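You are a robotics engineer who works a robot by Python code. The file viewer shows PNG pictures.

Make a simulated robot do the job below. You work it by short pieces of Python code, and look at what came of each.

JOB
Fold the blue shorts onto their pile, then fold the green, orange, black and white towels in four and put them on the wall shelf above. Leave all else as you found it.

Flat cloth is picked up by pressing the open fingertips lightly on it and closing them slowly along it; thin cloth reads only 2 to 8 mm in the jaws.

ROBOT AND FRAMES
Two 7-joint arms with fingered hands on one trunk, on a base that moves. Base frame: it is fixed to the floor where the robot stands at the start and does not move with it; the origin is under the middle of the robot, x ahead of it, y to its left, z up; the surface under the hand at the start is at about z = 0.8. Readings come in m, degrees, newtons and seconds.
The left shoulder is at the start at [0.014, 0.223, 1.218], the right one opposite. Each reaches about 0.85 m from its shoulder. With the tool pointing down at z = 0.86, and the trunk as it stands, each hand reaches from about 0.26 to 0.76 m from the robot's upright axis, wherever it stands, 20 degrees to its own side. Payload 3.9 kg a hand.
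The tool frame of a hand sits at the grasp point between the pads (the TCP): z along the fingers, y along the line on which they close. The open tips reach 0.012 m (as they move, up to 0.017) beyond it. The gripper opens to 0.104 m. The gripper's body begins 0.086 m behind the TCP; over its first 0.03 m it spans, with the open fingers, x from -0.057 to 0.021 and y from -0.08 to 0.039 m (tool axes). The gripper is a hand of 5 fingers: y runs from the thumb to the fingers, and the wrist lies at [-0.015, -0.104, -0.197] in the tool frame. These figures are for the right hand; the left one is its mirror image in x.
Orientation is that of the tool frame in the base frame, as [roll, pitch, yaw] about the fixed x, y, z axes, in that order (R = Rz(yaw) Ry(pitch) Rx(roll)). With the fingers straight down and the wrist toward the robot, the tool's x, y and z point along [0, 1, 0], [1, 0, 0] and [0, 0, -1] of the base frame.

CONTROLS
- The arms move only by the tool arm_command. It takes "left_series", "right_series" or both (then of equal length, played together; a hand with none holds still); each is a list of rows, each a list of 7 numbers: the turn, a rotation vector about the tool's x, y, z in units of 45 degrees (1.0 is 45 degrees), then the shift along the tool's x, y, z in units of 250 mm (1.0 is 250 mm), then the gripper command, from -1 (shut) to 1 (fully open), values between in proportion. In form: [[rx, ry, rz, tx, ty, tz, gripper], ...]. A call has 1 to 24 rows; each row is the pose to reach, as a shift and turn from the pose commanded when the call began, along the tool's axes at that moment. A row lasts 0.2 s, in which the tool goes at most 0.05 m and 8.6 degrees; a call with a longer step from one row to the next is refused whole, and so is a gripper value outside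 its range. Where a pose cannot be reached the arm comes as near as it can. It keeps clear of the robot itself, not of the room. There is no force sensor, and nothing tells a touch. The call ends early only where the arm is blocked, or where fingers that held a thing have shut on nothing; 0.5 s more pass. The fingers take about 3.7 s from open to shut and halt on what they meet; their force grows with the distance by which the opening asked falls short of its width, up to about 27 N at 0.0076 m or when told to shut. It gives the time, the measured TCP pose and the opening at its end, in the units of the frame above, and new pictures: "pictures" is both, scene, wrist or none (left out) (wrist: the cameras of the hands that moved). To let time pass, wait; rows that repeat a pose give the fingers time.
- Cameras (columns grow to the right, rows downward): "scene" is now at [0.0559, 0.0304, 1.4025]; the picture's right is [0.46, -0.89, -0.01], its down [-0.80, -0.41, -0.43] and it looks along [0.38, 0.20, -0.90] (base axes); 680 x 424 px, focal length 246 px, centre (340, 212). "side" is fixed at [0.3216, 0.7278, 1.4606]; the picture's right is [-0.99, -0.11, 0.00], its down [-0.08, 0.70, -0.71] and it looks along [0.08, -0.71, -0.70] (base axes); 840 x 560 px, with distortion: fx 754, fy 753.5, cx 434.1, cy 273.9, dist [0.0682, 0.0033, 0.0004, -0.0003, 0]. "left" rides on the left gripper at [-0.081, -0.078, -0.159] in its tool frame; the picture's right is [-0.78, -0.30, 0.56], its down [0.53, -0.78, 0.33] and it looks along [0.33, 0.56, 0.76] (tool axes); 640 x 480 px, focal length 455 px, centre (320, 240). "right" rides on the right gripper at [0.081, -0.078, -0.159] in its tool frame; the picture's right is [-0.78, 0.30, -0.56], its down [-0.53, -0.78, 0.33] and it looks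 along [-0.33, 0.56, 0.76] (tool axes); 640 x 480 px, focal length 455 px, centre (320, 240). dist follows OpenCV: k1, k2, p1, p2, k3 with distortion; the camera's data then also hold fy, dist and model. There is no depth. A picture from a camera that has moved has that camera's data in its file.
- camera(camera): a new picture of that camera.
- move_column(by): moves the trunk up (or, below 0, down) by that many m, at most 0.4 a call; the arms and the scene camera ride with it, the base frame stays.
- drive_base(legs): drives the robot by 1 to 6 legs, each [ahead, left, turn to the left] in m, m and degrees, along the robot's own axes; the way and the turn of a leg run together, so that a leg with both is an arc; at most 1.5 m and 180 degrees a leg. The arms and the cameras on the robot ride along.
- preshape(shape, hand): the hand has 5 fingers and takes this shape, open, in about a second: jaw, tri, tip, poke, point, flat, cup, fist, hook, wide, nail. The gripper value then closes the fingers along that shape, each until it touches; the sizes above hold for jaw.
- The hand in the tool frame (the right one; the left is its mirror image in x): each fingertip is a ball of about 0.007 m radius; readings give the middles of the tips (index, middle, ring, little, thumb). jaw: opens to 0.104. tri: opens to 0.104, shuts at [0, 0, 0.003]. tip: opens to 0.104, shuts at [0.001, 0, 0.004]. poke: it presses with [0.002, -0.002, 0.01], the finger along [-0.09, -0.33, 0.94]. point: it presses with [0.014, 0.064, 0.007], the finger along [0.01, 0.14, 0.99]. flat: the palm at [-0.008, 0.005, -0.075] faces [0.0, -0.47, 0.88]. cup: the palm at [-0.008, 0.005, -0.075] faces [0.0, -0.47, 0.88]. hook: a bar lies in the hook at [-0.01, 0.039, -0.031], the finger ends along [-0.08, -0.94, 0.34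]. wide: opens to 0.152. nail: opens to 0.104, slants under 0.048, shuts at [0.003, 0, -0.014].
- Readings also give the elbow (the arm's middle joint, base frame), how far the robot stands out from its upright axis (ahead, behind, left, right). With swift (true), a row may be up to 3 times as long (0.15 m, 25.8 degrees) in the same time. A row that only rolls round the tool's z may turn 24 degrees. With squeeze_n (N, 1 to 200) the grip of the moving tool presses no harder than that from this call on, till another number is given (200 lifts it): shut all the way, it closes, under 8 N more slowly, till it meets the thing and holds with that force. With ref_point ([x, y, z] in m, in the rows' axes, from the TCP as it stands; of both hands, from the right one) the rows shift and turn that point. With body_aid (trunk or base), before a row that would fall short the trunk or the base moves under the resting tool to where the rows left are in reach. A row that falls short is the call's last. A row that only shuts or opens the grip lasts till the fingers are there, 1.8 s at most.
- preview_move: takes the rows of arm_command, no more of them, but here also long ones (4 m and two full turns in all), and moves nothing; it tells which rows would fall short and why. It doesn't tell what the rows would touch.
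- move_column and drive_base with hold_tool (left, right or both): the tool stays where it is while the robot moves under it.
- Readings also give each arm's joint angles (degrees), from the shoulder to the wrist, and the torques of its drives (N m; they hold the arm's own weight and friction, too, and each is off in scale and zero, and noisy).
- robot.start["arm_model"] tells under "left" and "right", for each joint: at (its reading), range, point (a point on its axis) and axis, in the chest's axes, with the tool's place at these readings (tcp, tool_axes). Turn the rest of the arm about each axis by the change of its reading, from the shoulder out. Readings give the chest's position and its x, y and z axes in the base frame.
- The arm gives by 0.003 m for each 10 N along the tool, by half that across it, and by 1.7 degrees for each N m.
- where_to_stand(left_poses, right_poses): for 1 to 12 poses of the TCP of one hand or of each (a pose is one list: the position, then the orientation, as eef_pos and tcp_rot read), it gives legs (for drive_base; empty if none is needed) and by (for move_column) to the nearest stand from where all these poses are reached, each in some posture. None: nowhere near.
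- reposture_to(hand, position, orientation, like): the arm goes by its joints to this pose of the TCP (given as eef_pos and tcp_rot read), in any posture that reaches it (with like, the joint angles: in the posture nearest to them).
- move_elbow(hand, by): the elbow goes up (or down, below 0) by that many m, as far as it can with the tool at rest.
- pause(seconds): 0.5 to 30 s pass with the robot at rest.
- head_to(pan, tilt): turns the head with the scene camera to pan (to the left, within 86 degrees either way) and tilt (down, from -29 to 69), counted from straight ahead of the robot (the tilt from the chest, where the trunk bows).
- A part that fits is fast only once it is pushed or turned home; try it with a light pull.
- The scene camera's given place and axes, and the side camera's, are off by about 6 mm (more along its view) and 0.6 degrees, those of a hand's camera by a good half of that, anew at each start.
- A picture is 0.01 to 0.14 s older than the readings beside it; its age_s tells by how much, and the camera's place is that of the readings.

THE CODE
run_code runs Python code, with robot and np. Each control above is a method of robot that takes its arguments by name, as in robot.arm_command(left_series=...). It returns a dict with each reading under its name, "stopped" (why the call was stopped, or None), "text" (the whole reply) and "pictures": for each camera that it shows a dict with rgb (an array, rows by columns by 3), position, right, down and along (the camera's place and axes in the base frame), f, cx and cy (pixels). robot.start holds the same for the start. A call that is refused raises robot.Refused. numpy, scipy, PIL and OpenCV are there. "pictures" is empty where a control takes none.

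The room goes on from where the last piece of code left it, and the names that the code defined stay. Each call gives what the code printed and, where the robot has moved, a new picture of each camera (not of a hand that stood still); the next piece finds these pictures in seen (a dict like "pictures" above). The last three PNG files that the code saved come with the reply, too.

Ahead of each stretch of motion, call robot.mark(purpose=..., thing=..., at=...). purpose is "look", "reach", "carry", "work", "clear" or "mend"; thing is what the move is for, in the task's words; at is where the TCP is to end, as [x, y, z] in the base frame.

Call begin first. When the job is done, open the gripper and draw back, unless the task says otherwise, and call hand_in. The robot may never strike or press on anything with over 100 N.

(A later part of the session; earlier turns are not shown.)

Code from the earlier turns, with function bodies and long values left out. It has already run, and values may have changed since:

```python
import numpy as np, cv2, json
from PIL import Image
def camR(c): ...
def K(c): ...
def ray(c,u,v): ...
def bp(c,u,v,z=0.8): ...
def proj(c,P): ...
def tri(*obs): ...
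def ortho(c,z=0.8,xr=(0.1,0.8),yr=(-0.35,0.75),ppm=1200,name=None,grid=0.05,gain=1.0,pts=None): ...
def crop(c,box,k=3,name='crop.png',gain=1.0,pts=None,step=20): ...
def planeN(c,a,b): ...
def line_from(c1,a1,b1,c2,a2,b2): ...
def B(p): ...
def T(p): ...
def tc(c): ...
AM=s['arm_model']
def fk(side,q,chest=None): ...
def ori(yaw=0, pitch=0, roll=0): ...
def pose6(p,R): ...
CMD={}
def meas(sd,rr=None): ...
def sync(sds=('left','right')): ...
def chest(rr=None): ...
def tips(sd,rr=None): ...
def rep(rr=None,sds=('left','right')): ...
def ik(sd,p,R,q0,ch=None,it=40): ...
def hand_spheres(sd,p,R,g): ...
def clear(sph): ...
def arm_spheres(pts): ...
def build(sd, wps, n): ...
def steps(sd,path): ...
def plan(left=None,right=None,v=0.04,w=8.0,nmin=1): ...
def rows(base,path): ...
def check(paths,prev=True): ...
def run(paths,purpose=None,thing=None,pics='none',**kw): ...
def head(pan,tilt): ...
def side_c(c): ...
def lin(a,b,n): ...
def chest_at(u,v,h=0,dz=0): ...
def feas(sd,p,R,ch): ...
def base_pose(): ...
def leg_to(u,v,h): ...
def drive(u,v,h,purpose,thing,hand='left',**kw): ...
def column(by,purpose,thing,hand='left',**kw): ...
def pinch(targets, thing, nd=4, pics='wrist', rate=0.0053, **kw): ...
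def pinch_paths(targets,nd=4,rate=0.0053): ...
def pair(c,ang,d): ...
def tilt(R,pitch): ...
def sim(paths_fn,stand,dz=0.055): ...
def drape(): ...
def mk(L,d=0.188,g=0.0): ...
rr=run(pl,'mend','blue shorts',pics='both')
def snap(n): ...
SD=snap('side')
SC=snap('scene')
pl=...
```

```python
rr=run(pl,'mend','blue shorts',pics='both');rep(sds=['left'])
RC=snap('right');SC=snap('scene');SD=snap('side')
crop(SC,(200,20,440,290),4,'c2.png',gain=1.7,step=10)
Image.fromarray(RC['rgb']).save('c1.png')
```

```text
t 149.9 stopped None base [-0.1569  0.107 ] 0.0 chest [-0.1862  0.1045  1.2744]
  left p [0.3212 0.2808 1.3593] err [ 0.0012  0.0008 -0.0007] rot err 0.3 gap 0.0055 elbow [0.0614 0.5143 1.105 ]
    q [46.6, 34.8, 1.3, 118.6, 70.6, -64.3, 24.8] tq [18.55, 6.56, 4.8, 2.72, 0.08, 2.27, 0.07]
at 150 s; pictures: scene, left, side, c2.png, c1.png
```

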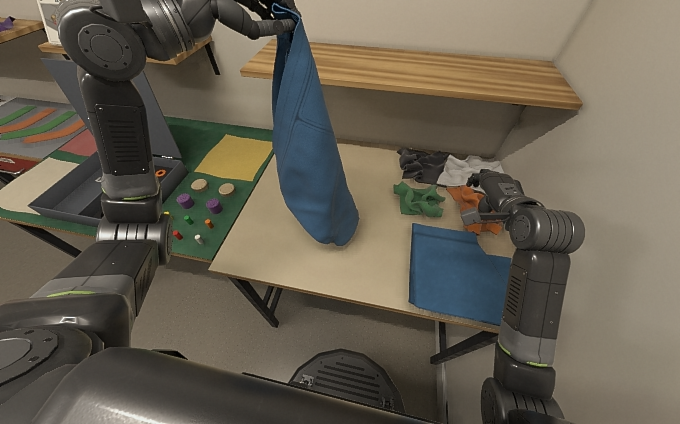

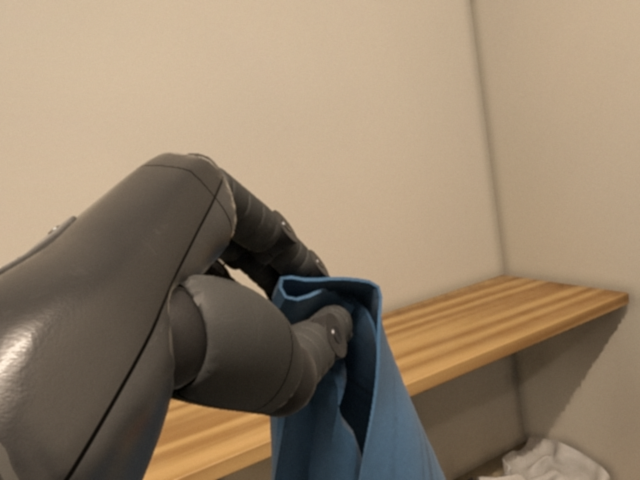

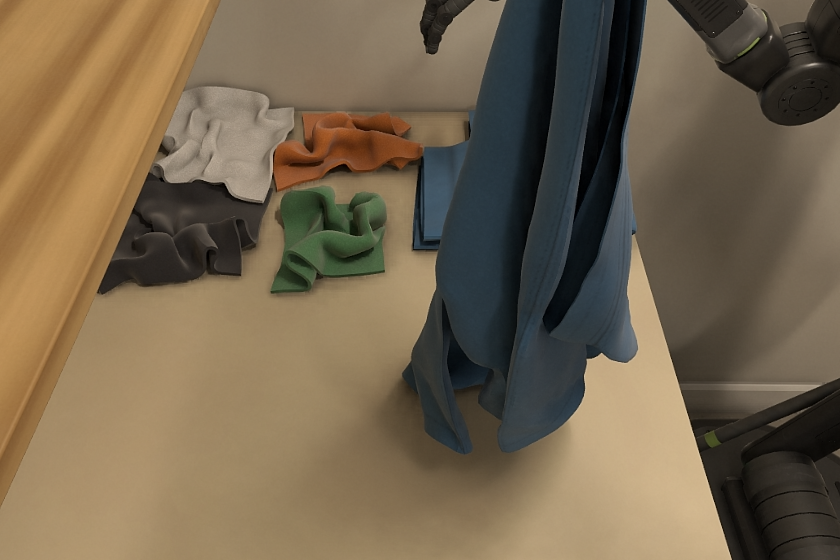

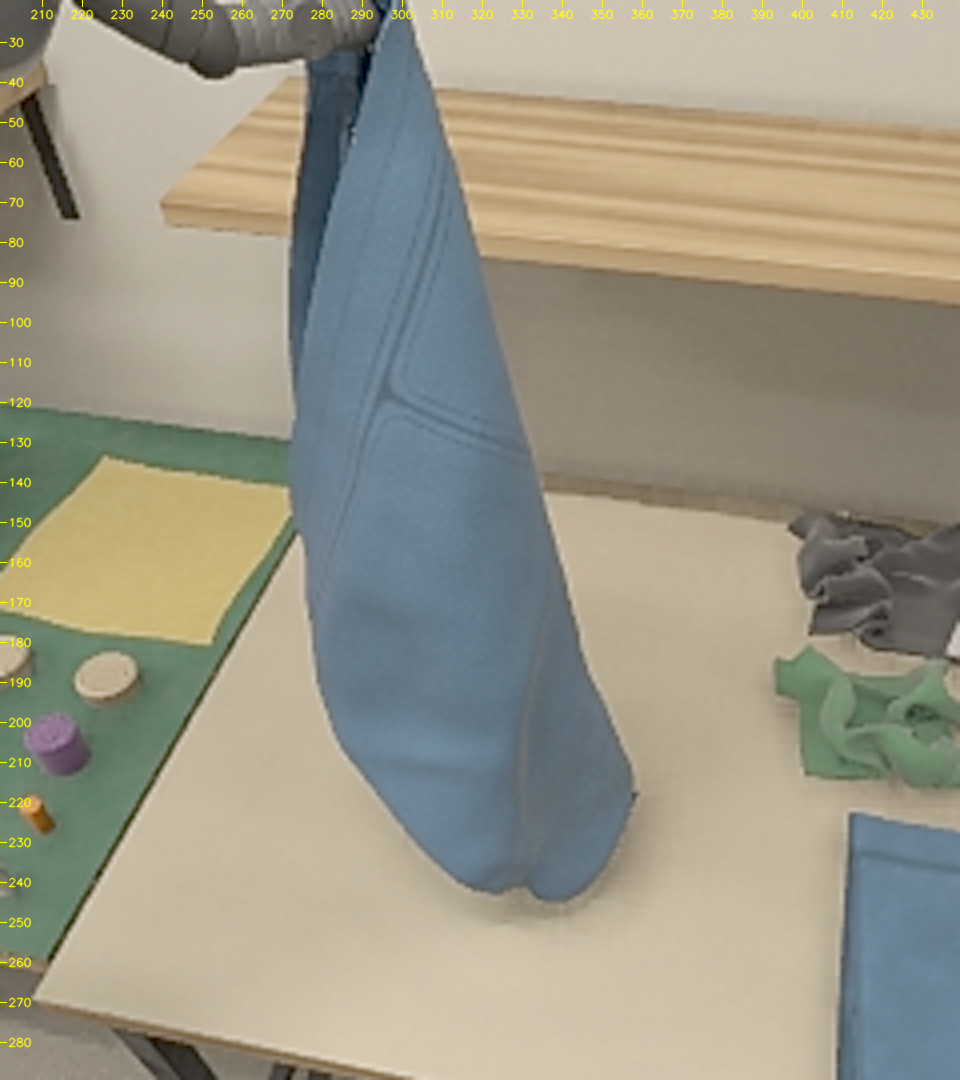

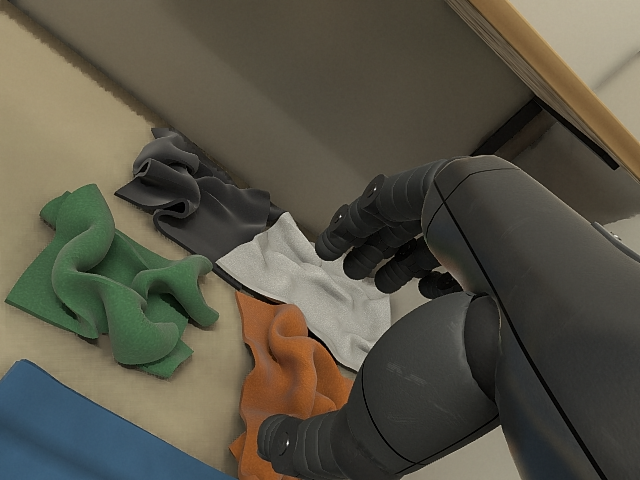

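```python
crop(SD,(400,150,660,470),4,'c1.png',gain=2.0,step=20)
for z in (0.96,0.98,1.0,1.02,1.04):
    p=bp(SD,545,328,z);print(z,p,np.linalg.norm(p-CMD['left'][0]),proj(SC,p))
```

```text
0.96 [0.3009 0.2519 0.96  ] 0.40143994202230904 [322.2291 209.6756]
0.98 [0.305  0.2692 0.98  ] 0.3804476857710335 [315.7895 202.6432]
1.0 [0.3091 0.2865 1.    ] 0.36022300904491183 [309.1249 195.3649]
1.02 [0.3133 0.3039 1.02  ] 0.3409025534685559 [302.2232 187.8277]
1.04 [0.3174 0.3212 1.04  ] 0.32264879630422927 [295.0716 180.0176]
at 150 s; pictures: c1.png
```

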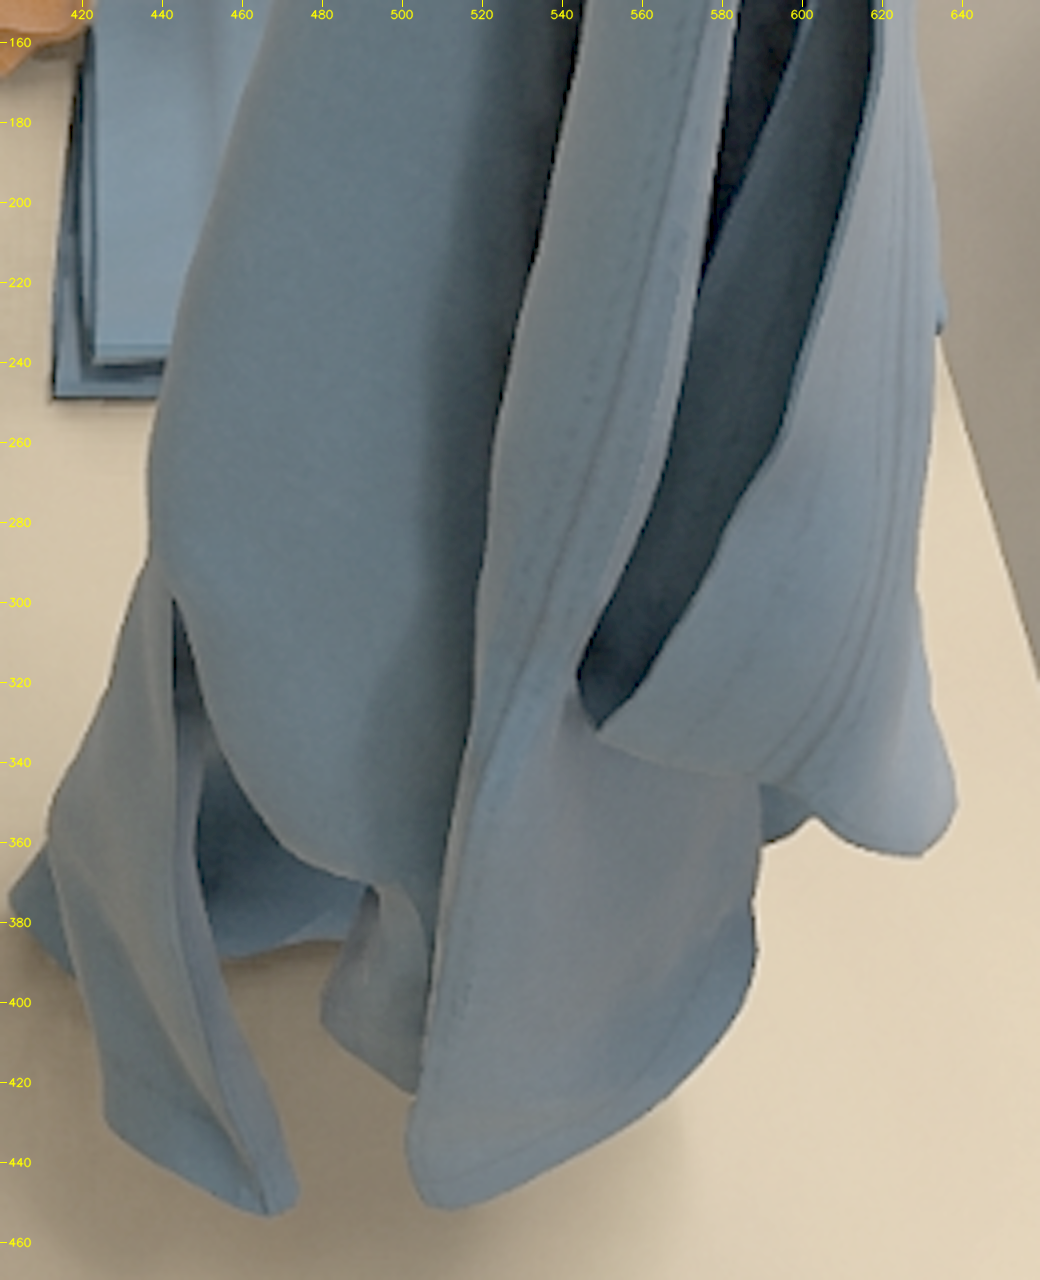

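```python
pl=plan(left=[([0.31,0.43,1.37],ori(-10,48,-40),0.0,0.22),([0.31,0.27,1.17],ori(-20,34,-28),0.0,0.48),([0.30,0.07,0.99],ori(-32,20,-15),0.0,0.75),([0.29,-0.11,0.872],ori(-42,10,-5),0.0,1.0)],
        right=[([0.34,-0.19,1.17],ori(0,45),0.06,0.45),([0.33,-0.20,1.2],ori(0,48),0.06,1.0)],v=0.04)
check(pl)
```

```text
left 40 rows ikerr 0.0002 q [ 30. -13. -50.  72.  11. -54.  13.] elbow [0.023 0.241 1.008] {'pile': (0.067, 'f')}
right 40 rows ikerr 0.0001 q [ 20.  15.  15. 135.  21. -72.   0.] elbow [-0.024 -0.208  0.984] {'wall': (0.066, 'wrist')}
hand-hand (np.float64(0.148802929778156), 'wrist', 'cam')
preview: every row is in reach
left fingertips at the last pose, as now bent (base frame): [[0.314, -0.086, 0.869], [0.318, -0.073, 0.869], [0.322, -0.056, 0.869], [0.331, -0.043, 0.881], [0.301, -0.076, 0.873]]
right fingertips at the last pose, as now bent (base frame): [[0.381, -0.151, 1.228], [0.383, -0.168, 1.228], [0.384, -0.185, 1.231], [0.376, -0.201, 1.241], [0.326, -0.164, 1.166]]
at 153 s; pictures: scene, side
```

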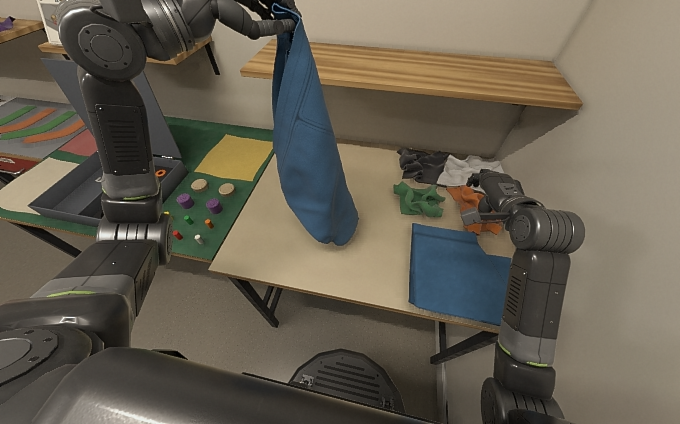

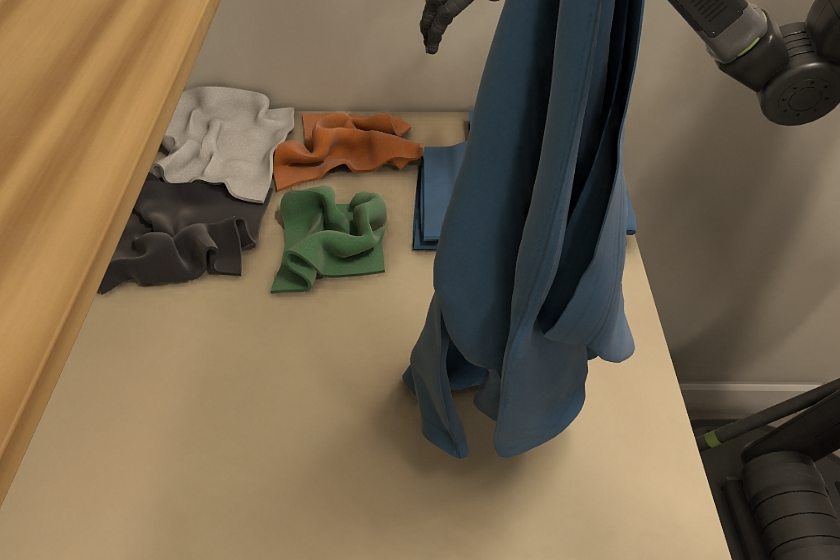

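```python
rr=run(pl,'mend','blue shorts',pics='both');rep()
SD=snap('side');SC=snap('scene')
crop(SD,(380,100,680,560),2.6,'c1.png',gain=1.8,step=20)
```

```text
t 162.3 stopped None base [-0.1569  0.107 ] 0.0 chest [-0.1863  0.1015  1.2736]
  left p [ 0.2913 -0.1106  0.8711] err [ 0.0013 -0.0006 -0.0009] rot err 0.2 gap 0.005 elbow [0.078  0.2788 1.041 ]
    q [42.9, -5.1, -69.3, 72.7, 19.3, -49.8, 32.3] tq [18.34, -9.93, 4.83, 7.61, -0.3, 1.44, 0.1]
  right p [ 0.3301 -0.2017  1.1996] err [ 0.0001 -0.0017 -0.0004] rot err 0.2 gap 0.0608 elbow [-0.0331 -0.2388  0.991 ]
    q [18.3, 20.7, 12.8, 135.3, 21.2, -69.8, 6.5] tq [8.16, 3.72, 1.84, 4.01, -0.23, 1.09, 0.05]
at 162 s; pictures: scene, right, left, side, c1.png
```

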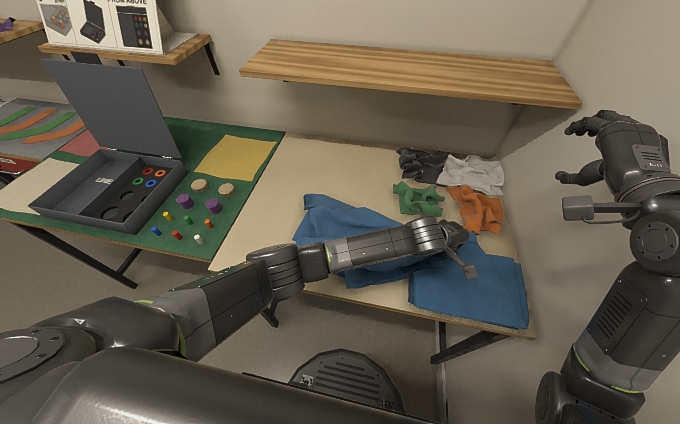

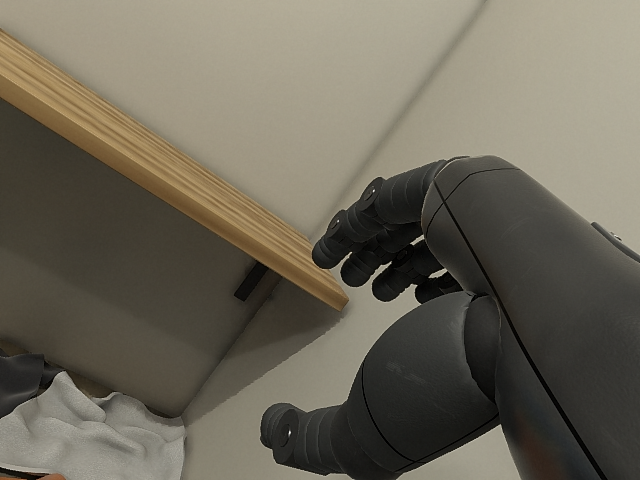

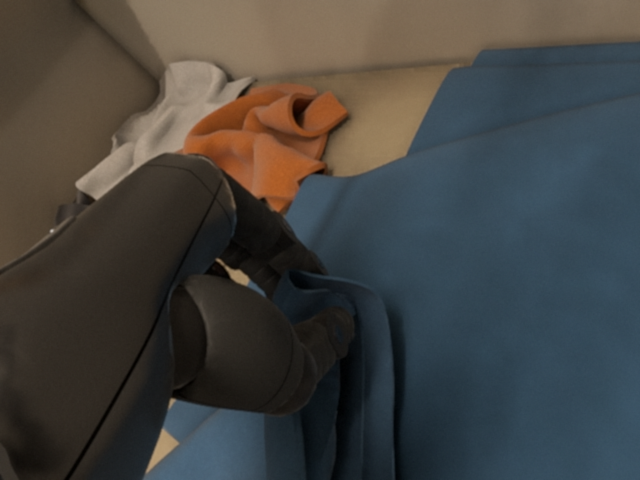

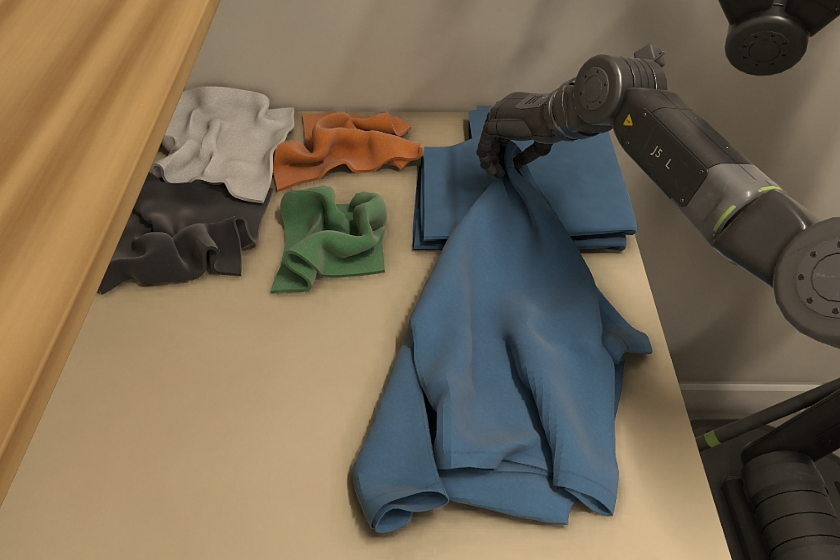

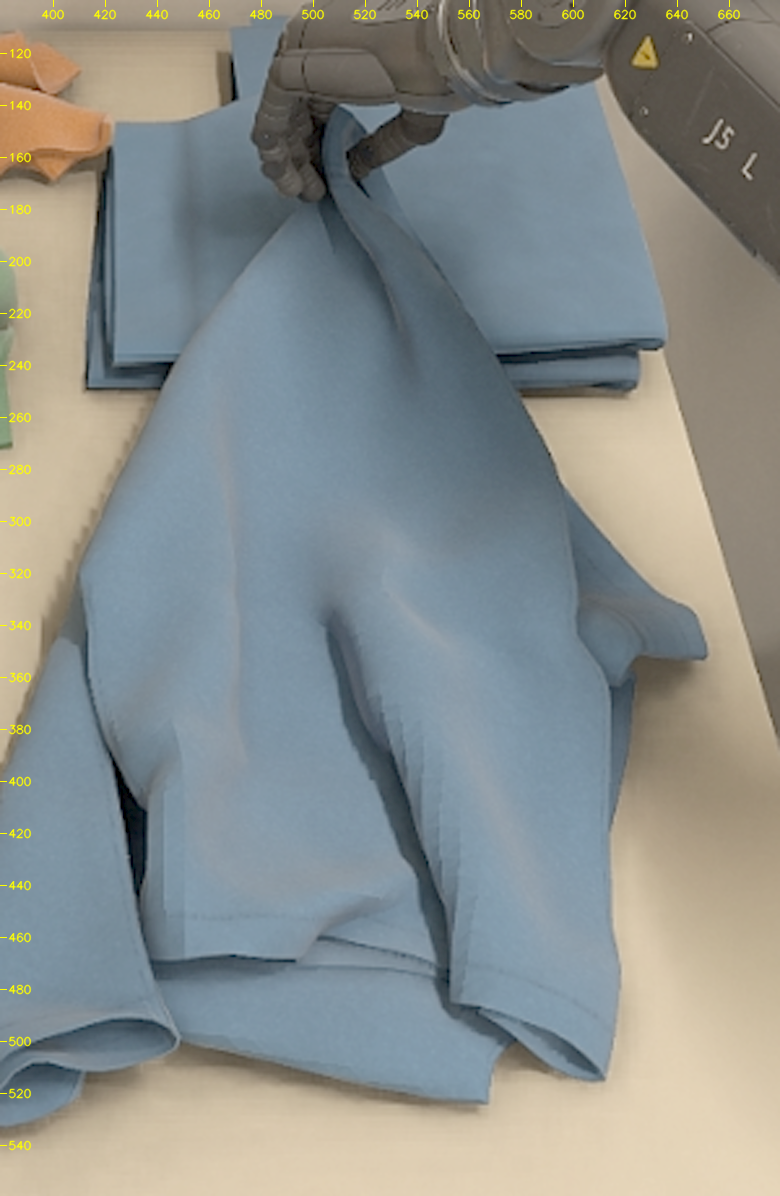

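```python
print('B tip',bp(SD,651,352,0.805),bp(SD,648,336,0.815),'waist edge',bp(SD,597,290,0.81),'seam',bp(SD,622,352,0.81))
crop(SC,(320,245,440,300),10,'c2.png',gain=1.7,step=10)
pl=plan(left=[([0.29,-0.105,0.852],ori(-68,3,0),0.0)],v=0.015)
rr=run(pl,'mend','blue shorts')
pl=plan(left=[([0.29,-0.105,0.853],None,0.03,0.3),([0.275,-0.07,0.92],ori(-60,3),0.05,0.5),([0.21,0.10,0.92],ori(-30,3),0.058,0.8),([0.185,0.15,0.865],ori(-10,3),0.058,1.0)],v=0.04,nmin=18)
check(pl)
rr=run(pl,'mend','blue shorts',pics='both');rep(sds=['left'])
```

```text
B tip [0.156  0.1534 0.805 ] [0.1581 0.1388 0.815 ] waist edge [0.2011 0.0627 0.81  ] seam [0.1895 0.1574 0.81  ]
left 22 rows ikerr 0.0003 q [ 41.  33. -85. 122.   5. -83.  78.] elbow [0.042 0.486 1.061] {'pile': (0.045, 'f')}
preview: every row is in reach
left fingertips at the last pose, as now bent (base frame): [[0.182, 0.17, 0.861], [0.177, 0.182, 0.862], [0.173, 0.198, 0.864], [0.176, 0.213, 0.877], [0.167, 0.168, 0.866]]
t 169.2 stopped None base [-0.1569  0.107 ] 0.0 chest [-0.1871  0.103   1.2738]
  left p [0.1849 0.1497 0.8651] err [-0.0001 -0.0003  0.0001] rot err 0.1 gap 0.0568 elbow [0.0399 0.4857 1.057 ]
    q [40.5, 32.5, -84.4, 121.9, 4.3, -83.2, 77.4] tq [14.24, -0.01, 5.45, 5.69, -1.19, 0.28, 0.02]
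at 169 s; pictures: scene, left, side, c2.png
```

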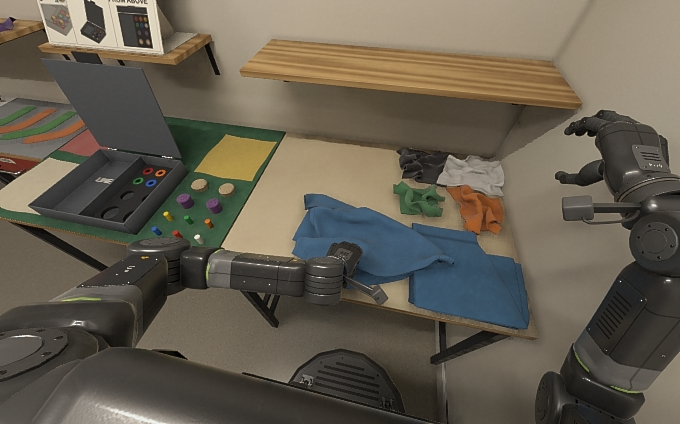

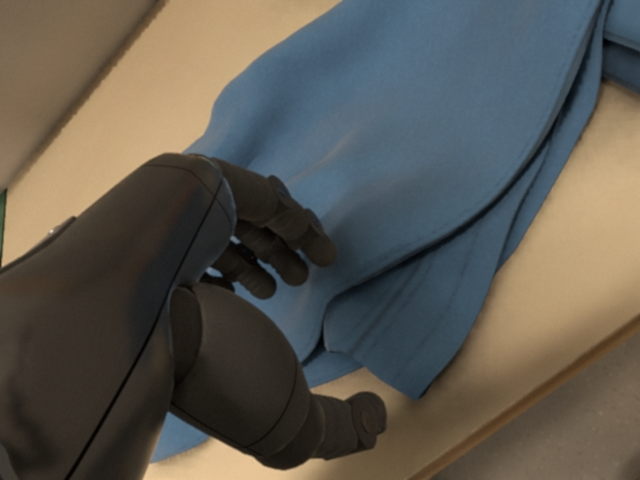

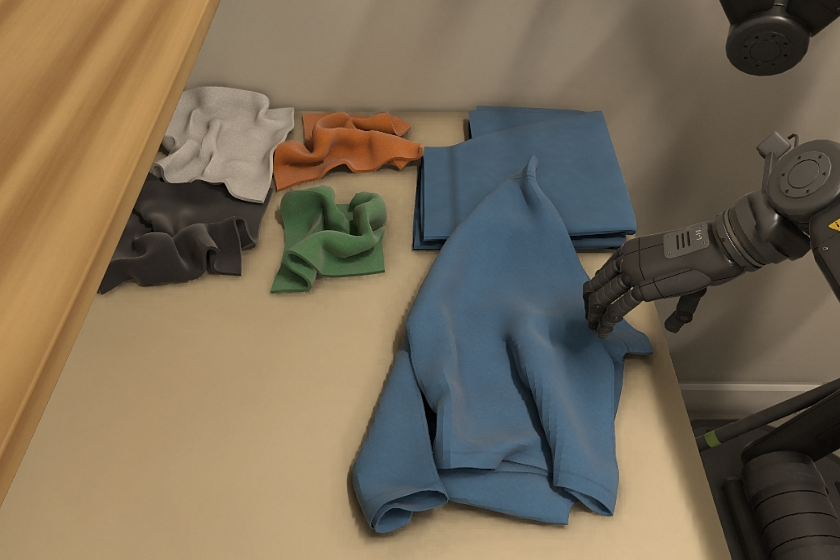

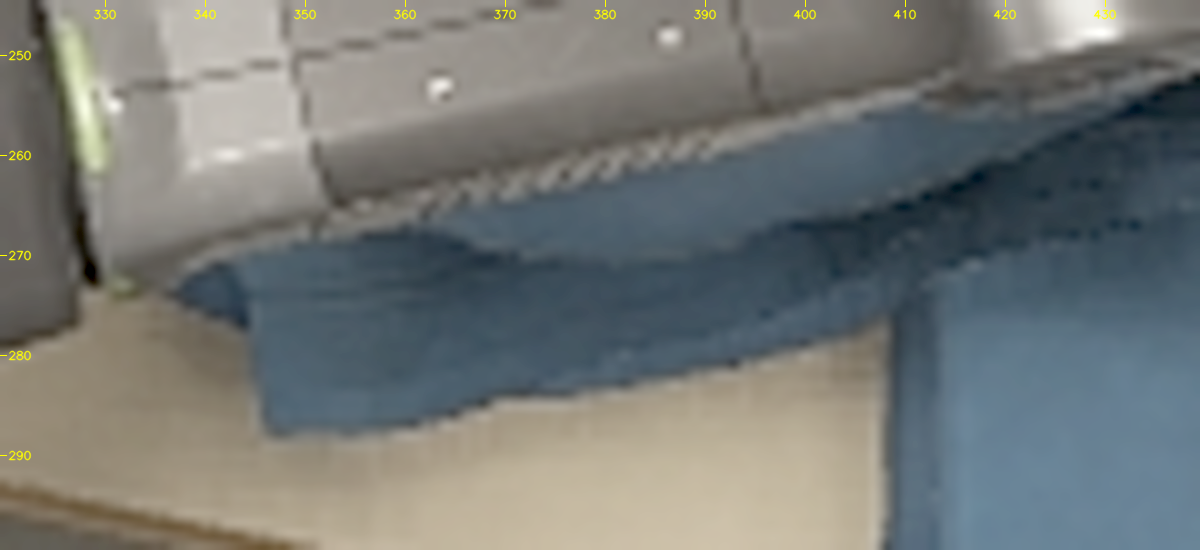

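```python
rep()
```

```text
t 169.2 stopped None base [-0.1569  0.107 ] 0.0 chest [-0.1871  0.103   1.2738]
  left p [0.1849 0.1497 0.8651] err [-0.0001 -0.0003  0.0001] rot err 0.1 gap 0.0568 elbow [0.0399 0.4857 1.057 ]
    q [40.5, 32.5, -84.4, 121.9, 4.3, -83.2, 77.4] tq [14.24, -0.01, 5.45, 5.69, -1.19, 0.28, 0.02]
  right p [ 0.3293 -0.1999  1.2004] err [-0.0007  0.0001  0.0004] rot err 0.1 gap 0.0608 elbow [-0.0331 -0.2388  0.991 ]
    q [18.3, 20.6, 12.8, 135.3, 21.2, -69.8, 6.5] tq [8.13, 4.3, 2.19, 3.92, -0.2, 1.21, 0.0]
at 169 s; pictures: none, as the robot has not moved
```

```python
sc=snap('scene');sd_=snap('side');cl=snap('left');cr=snap('right')
crop(sd_,(150,20,750,420),2,'a.png',gain=1.3)
crop(sc,(150,60,650,420),2,'b.png',gain=1.3)
Image.fromarray(np.hstack([cl['rgb'],cr['rgb']])).save('c.png')
```

```text
at 169 s; pictures: a.png, b.png, c.png
```

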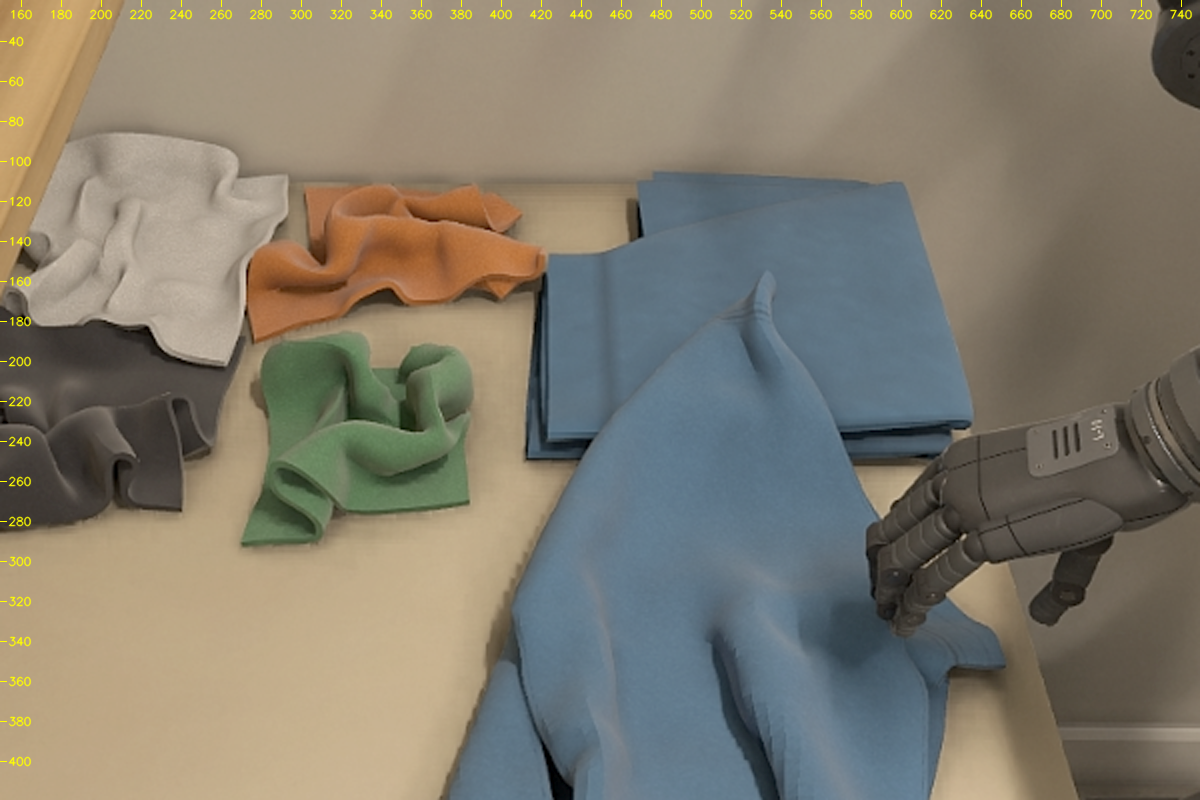

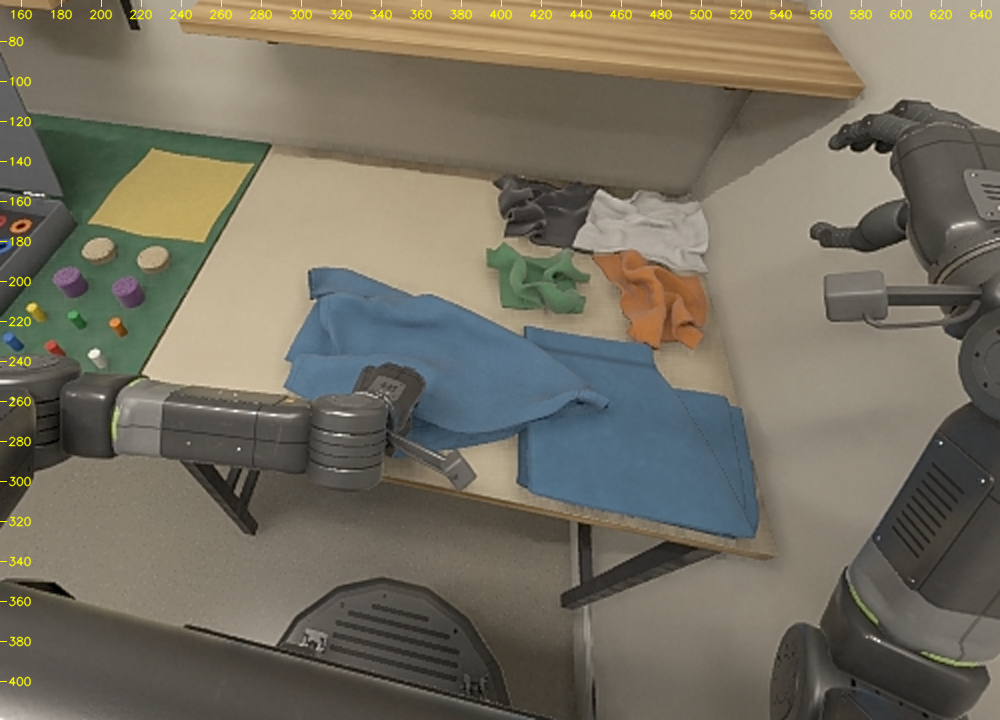

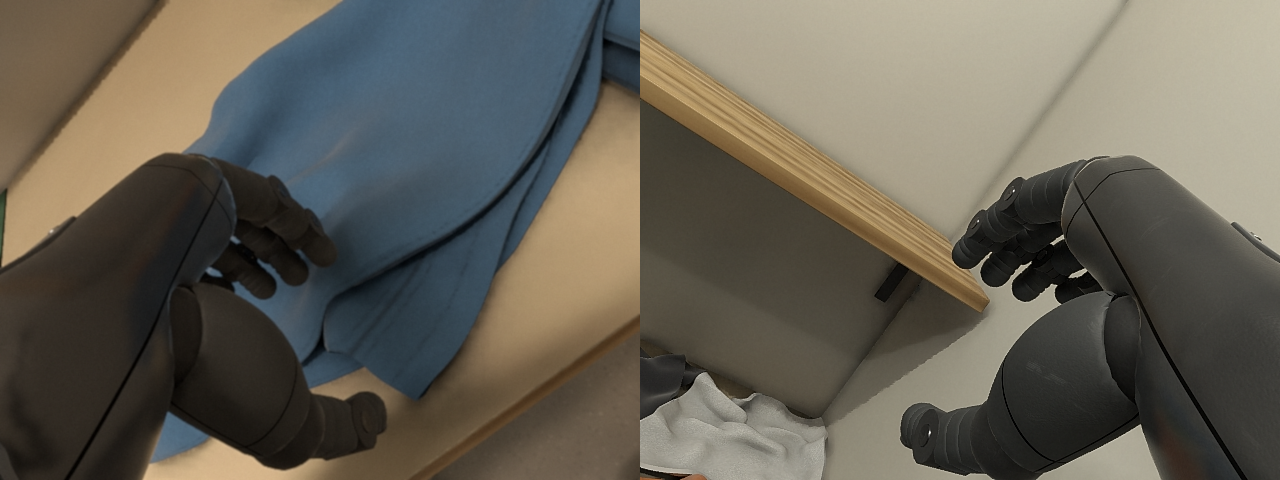

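```python
ortho(sd_,0.805,(0.1,0.6),(-0.2,0.5),1500,'a.png',gain=1.3)
ortho(cl,0.805,(0.11,0.36),(-0.05,0.25),3200,'b.png',grid=0.02,gain=1.6)
a=crop(sd_,(490,140,580,220),7,None,gain=1.3,step=10);b=crop(sc,(420,240,470,285),12,None,gain=1.3,step=10)
H=max(a.shape[0],b.shape[0]);pad=lambda x:np.pad(x,((0,H-x.shape[0]),(0,0),(0,0)))
Image.fromarray(np.hstack([pad(a),pad(b)])).save('c.png')
print(tri((sd_,533,155),(sc,453,262)))
```

```text
(array([ 0.2643, -0.1126,  0.8781]), [0.0018, 0.0018])
at 169 s; pictures: a.png, b.png, c.png
```

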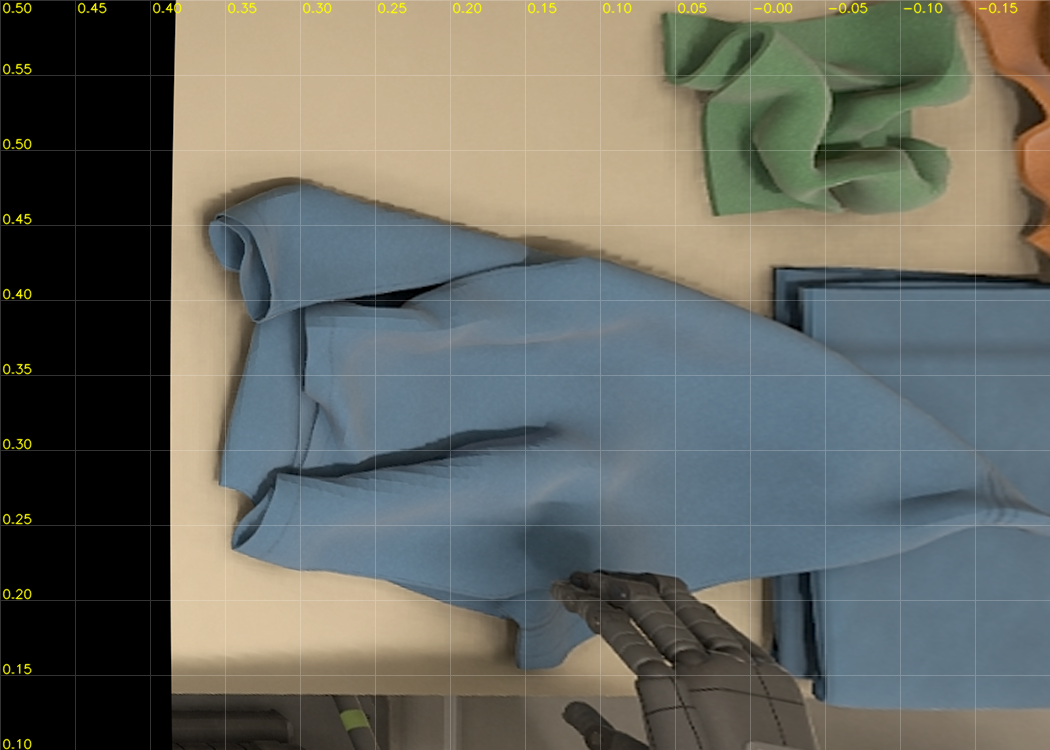

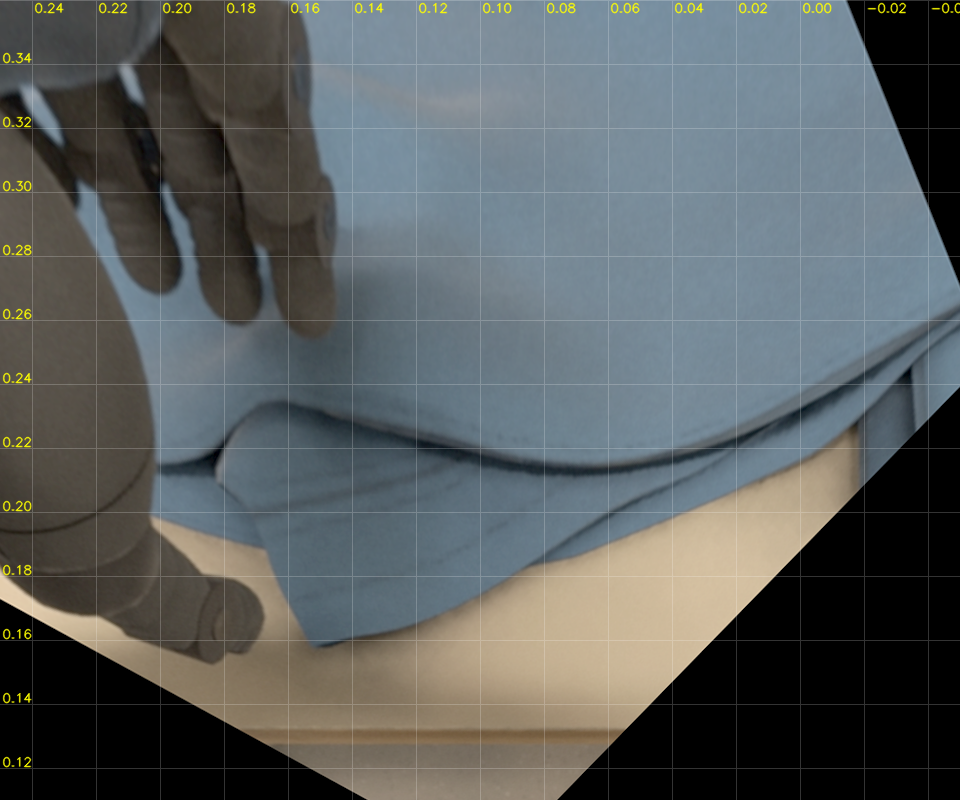

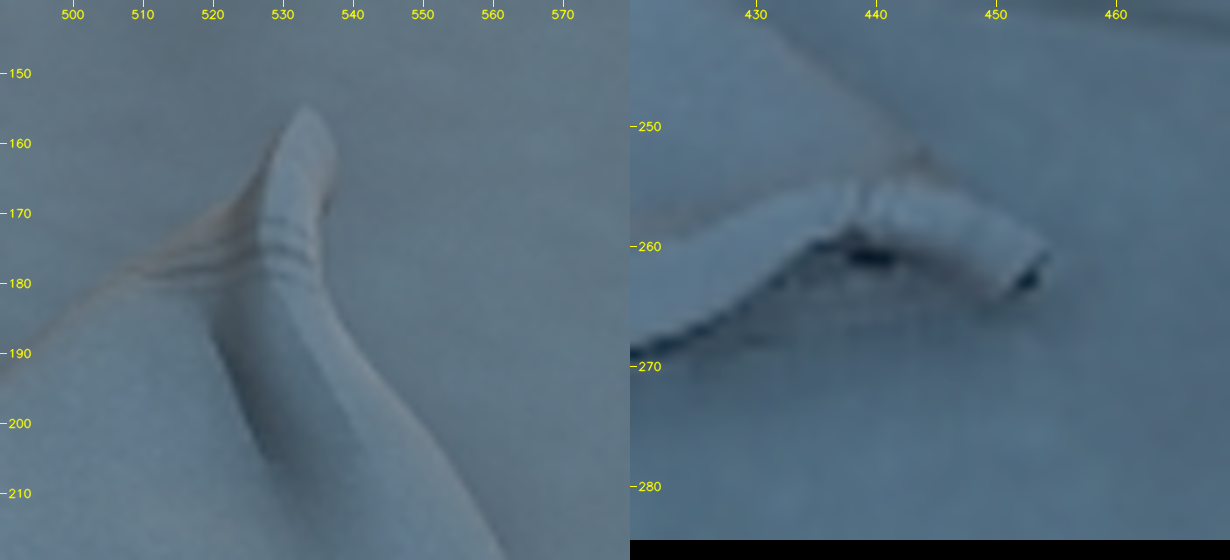

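```python
print(tri((sd_,531,175),(sc,438,256)))
print(tri((sd_,545,200),(sc,422,263)))
A=np.array([0.268,-0.10,0.865])
for st in [(-0.157,0.107,0),(-0.157,0.24,0),(-0.2,0.24,0)]:
    ch_=chest_at(*st,dz=0.055)
    print(st)
    for yaw,pit,rol in [(-90,0,0),(-90,0,-40),(-60,0,-20),(0,0,0),(90,0,0),(90,0,-30),(135,0,0),(135,-15,-20),(170,-20,0),(170,-30,20)]:
        print('  ',yaw,pit,rol,feas('right',A,ori(yaw,pit,rol),ch_))
    print('  L',feas('left',[0.18,0.125,0.811],ori(-15,3),ch_))
print(AM['right']['range'])
```

```text
(array([ 0.2722, -0.0727,  0.8783]), [0.0001, 0.0001])
(array([ 0.2545, -0.0373,  0.8631]), [0.0038, 0.0038])
(-0.157, 0.107, 0)
   -90 0 0 [(6, [16.0, -16.0, -6.0, 94.0, -54.0, -109.0, 81.0], [-0.04, -0.02, 0.98]), (0, [17.0, -9.0, -13.0, 94.0, -45.0, -115.0, 87.0], [-0.03, -0.06, 0.97])]
   -90 0 -40 []
   -60 0 -20 [(7, [18.0, -16.0, -7.0, 90.0, -57.0, -105.0, 48.0], [-0.03, -0.03, 0.98]), (3, [19.0, -8.0, -16.0, 90.0, -47.0, -112.0, 53.0], [-0.02, -0.07, 0.97])]
   0 0 0 [(28, [25.0, 48.0, -51.0, 116.0, 17.0, -70.0, 58.0], [-0.03, -0.35, 1.07]), (28, [18.0, 43.0, -42.0, 116.0, 16.0, -72.0, 51.0], [-0.05, -0.33, 1.04])]
   90 0 0 [(55, [54.0, 52.0, -75.0, 89.0, 103.0, -57.0, -69.0], [0.04, -0.36, 1.15]), (41, [34.0, 44.0, -42.0, 89.0, 86.0, -74.0, -67.0], [0.01, -0.33, 1.07])]
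   90 0 -30 [(36, [30.0, 60.0, -58.0, 108.0, 75.0, -32.0, -68.0], [-0.04, -0.39, 1.12]), (36, [18.0, 54.0, -41.0, 108.0, 72.0, -41.0, -73.0], [-0.06, -0.38, 1.09])]
   135 0 0 [(32, [65.0, 39.0, -86.0, 71.0, 111.0, -83.0, -109.0], [0.1, -0.31, 1.16]), (17, [48.0, 34.0, -53.0, 71.0, 90.0, -98.0, -106.0], [0.08, -0.28, 1.09])]
   135 -15 -20 [(41, [41.0, 48.0, -56.0, 95.0, 84.0, -74.0, -110.0], [0.02, -0.35, 1.1]), (39, [78.0, 51.0, -108.0, 95.0, 108.0, -48.0, -113.0], [0.07, -0.36, 1.22])]
   170 -20 0 [(37, [75.0, 39.0, -101.0, 89.0, 93.0, -78.0, -121.0], [0.12, -0.31, 1.2]), (18, [52.0, 37.0, -66.0, 89.0, 74.0, -97.0, -123.0], [0.08, -0.3, 1.11])]
   170 -30 20 [(30, [77.0, 29.0, -106.0, 90.0, 81.0, -85.0, -95.0], [0.15, -0.26, 1.2]), (22, [67.0, 31.0, -93.0, 90.0, 72.0, -93.0, -97.0], [0.13, -0.27, 1.16])]
  L [(30, [18.0, 25.0, -67.0, 114.0, -7.0, -74.0, 58.0], [-0.04, 0.45, 0.98]), (30, [14.0, 23.0, -62.0, 114.0, -9.0, -73.0, 53.0], [-0.06, 0.44, 0.98])]
(-0.157, 0.24, 0)
   -90 0 0 [(11, [16.0, -5.0, 6.0, 98.0, -44.0, -104.0, 70.0], [-0.03, 0.04, 0.96]), (8, [18.0, -15.0, 17.0, 98.0, -55.0, -95.0, 63.0], [-0.02, 0.1, 0.98])]
   -90 0 -40 [(0, [40.0, -7.0, 18.0, 55.0, -65.0, -115.0, 54.0], [0.08, 0.05, 1.03]), (0, [40.0, -7.0, 18.0, 55.0, -65.0, -115.0, 54.0], [0.08, 0.05, 1.03])]
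   -60 0 -20 [(16, [17.0, -4.0, 4.0, 95.0, -47.0, -99.0, 37.0], [-0.03, 0.04, 0.97]), (9, [17.0, 5.0, -5.0, 95.0, -37.0, -106.0, 45.0], [-0.03, -0.01, 0.97])]
   0 0 0 [(33, [25.0, 68.0, -53.0, 111.0, 30.0, -48.0, 55.0], [-0.07, -0.28, 1.16]), (33, [14.0, 64.0, -38.0, 111.0, 31.0, -51.0, 47.0], [-0.09, -0.27, 1.13])]
   90 0 0 [(49, [52.0, 61.0, -72.0, 76.0, 115.0, -65.0, -90.0], [0.0, -0.26, 1.17]), (35, [32.0, 52.0, -36.0, 76.0, 96.0, -80.0, -86.0], [-0.02, -0.24, 1.1])]
   90 0 -30 [(48, [19.0, 70.0, -43.0, 96.0, 111.0, -37.0, -108.0], [-0.09, -0.29, 1.16]), (48, [7.0, 63.0, -24.0, 96.0, 100.0, -46.0, -104.0], [-0.1, -0.27, 1.12])]
   135 0 0 [(24, [65.0, 48.0, -85.0, 61.0, 112.0, -91.0, -127.0], [0.07, -0.21, 1.17]), (11, [48.0, 43.0, -50.0, 61.0, 90.0, -104.0, -124.0], [0.06, -0.19, 1.11])]
   135 -15 -20 [(37, [36.0, 58.0, -48.0, 86.0, 94.0, -78.0, -130.0], [-0.02, -0.25, 1.13]), (36, [76.0, 63.0, -107.0, 86.0, 118.0, -57.0, -136.0], [0.02, -0.27, 1.23])]
   170 -20 0 [(34, [74.0, 53.0, -100.0, 86.0, 93.0, -79.0, -138.0], [0.06, -0.23, 1.21]), (18, [48.0, 50.0, -60.0, 86.0, 75.0, -97.0, -140.0], [0.03, -0.22, 1.13])]
   170 -30 20 [(34, [77.0, 47.0, -107.0, 92.0, 78.0, -81.0, -110.0], [0.09, -0.21, 1.21]), (26, [67.0, 48.0, -92.0, 92.0, 71.0, -89.0, -112.0], [0.07, -0.21, 1.18])]
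  L [(25, [20.0, 2.0, -70.0, 96.0, -15.0, -78.0, 57.0], [-0.03, 0.45, 0.97]), (24, [19.0, 1.0, -68.0, 96.0, -16.0, -78.0, 56.0], [-0.03, 0.45, 0.96])]
(-0.2, 0.24, 0)
   -90 0 0 [(13, [23.0, -4.0, 6.0, 88.0, -44.0, -102.0, 73.0], [-0.04, 0.04, 0.98]), (10, [25.0, -13.0, 17.0, 88.0, -54.0, -94.0, 66.0], [-0.03, 0.08, 0.99])]
   -90 0 -40 [(2, [52.0, -1.0, 9.0, 32.0, -51.0, -113.0, 66.0], [0.09, 0.02, 1.08]), (1, [52.0, -0.0, 4.0, 32.0, -46.0, -114.0, 67.0], [0.09, 0.02, 1.08])]
   -60 0 -20 [(17, [24.0, -3.0, 3.0, 84.0, -45.0, -98.0, 40.0], [-0.03, 0.03, 0.98]), (12, [25.0, 5.0, -6.0, 84.0, -36.0, -103.0, 47.0], [-0.03, -0.01, 0.98])]
   0 0 0 [(41, [31.0, 63.0, -54.0, 103.0, 35.0, -49.0, 48.0], [-0.09, -0.27, 1.14]), (41, [22.0, 58.0, -40.0, 103.0, 35.0, -53.0, 40.0], [-0.1, -0.26, 1.11])]
   90 0 0 [(44, [56.0, 53.0, -71.0, 64.0, 114.0, -71.0, -93.0], [-0.0, -0.23, 1.16]), (31, [40.0, 46.0, -38.0, 64.0, 93.0, -84.0, -90.0], [-0.02, -0.21, 1.1])]
   90 0 -30 [(57, [25.0, 63.0, -42.0, 87.0, 107.0, -44.0, -107.0], [-0.1, -0.27, 1.13]), (57, [17.0, 57.0, -27.0, 87.0, 97.0, -52.0, -104.0], [-0.11, -0.25, 1.1])]
   135 0 0 [(20, [67.0, 38.0, -84.0, 43.0, 111.0, -95.0, -133.0], [0.07, -0.17, 1.17]), (10, [56.0, 34.0, -52.0, 43.0, 87.0, -105.0, -132.0], [0.06, -0.16, 1.12])]
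   135 -15 -20 [(33, [43.0, 52.0, -49.0, 75.0, 92.0, -82.0, -134.0], [-0.03, -0.23, 1.12]), (32, [75.0, 56.0, -103.0, 75.0, 120.0, -62.0, -140.0], [0.01, -0.25, 1.22])]
   170 -20 0 [(28, [75.0, 47.0, -99.0, 74.0, 95.0, -81.0, -144.0], [0.05, -0.21, 1.2]), (18, [53.0, 44.0, -61.0, 74.0, 74.0, -97.0, -145.0], [0.02, -0.2, 1.13])]
   170 -30 20 [(35, [79.0, 41.0, -109.0, 81.0, 82.0, -80.0, -116.0], [0.07, -0.18, 1.21]), (26, [69.0, 43.0, -92.0, 81.0, 73.0, -89.0, -117.0], [0.05, -0.19, 1.18])]
  L [(24, [24.0, 1.0, -67.0, 90.0, -10.0, -75.0, 56.0], [-0.04, 0.45, 0.98]), (23, [23.0, -0.0, -65.0, 90.0, -12.0, -74.0, 54.0], [-0.05, 0.44, 0.97])]
[[-66.0, 170.0], [-23.0, 147.0], [-147.0, 147.0], [2.0, 144.0], [-164.0, 164.0], [-115.0, 115.0], [-172.0, 172.0]]
at 169 s; pictures: none, as the robot has not moved
```

```python
rr=drive(-0.18,0.245,0,'mend','blue shorts',hand='left',hold_tool='left')
print(rr['text'][:600])
```

```text
t 172.5 stopped None base [-0.1776  0.2401] -0.1 chest [-0.2095  0.239   1.2737]
  left p [0.186  0.1468 0.8637] err [0. 0. 0.] rot err 0.0 gap 0.0568 elbow [0.0538 0.484  1.036 ]
    q [43.0, 7.2, -84.4, 101.0, 4.7, -87.7, 76.8] tq [16.62, -6.19, 5.49, 5.45, -1.01, 0.46, 0.02]
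  right p [ 0.3061 -0.0652  1.1998] err [0. 0. 0.] rot err 0.0 gap 0.0608 elbow [-0.0574 -0.103   0.991 ]
    q [18.3, 20.6, 12.7, 135.3, 21.2, -69.8, 6.5] tq [8.34, 4.47, 1.94, 3.68, -0.12, 1.23, -0.03]
time: 172.5
left_eef_pos: [0.1676, 0.1675, 0.8637]
left_tcp_rot: [177.0, -0.2, 86.3]
left_finger_gap: 0.0568
left_shape: jaw
left_fingertips: [[-0.0052, 0.0358, 0.0034], [0.0105, 0.0355, 0.004], [0.0281, 0.0369, 0.0007], [0.0424, 0.0386, -0.0124], [0.0, -0.0366, 0.0034]]
left_joint angles: [43.0, 7.2, -84.4, 101.0, 4.7, -87.7, 76.8]
left_joint torques: [16.62, -6.19, 5.49, 5.45, -1.01, 0.46, 0.02]
left_elbow: [-0.003, 0.487, 1.036]
right_eef_pos: [0.3116, -0.029, 1.1998]
right_tcp_rot: [132.1, -0.1, 96.6]
right_finger_gap: 0.0608
right_shape: jaw
right_fingertips: [[0.0062, 0.0373, 0.0039], [-
at 173 s; pictures: scene, right, side
```

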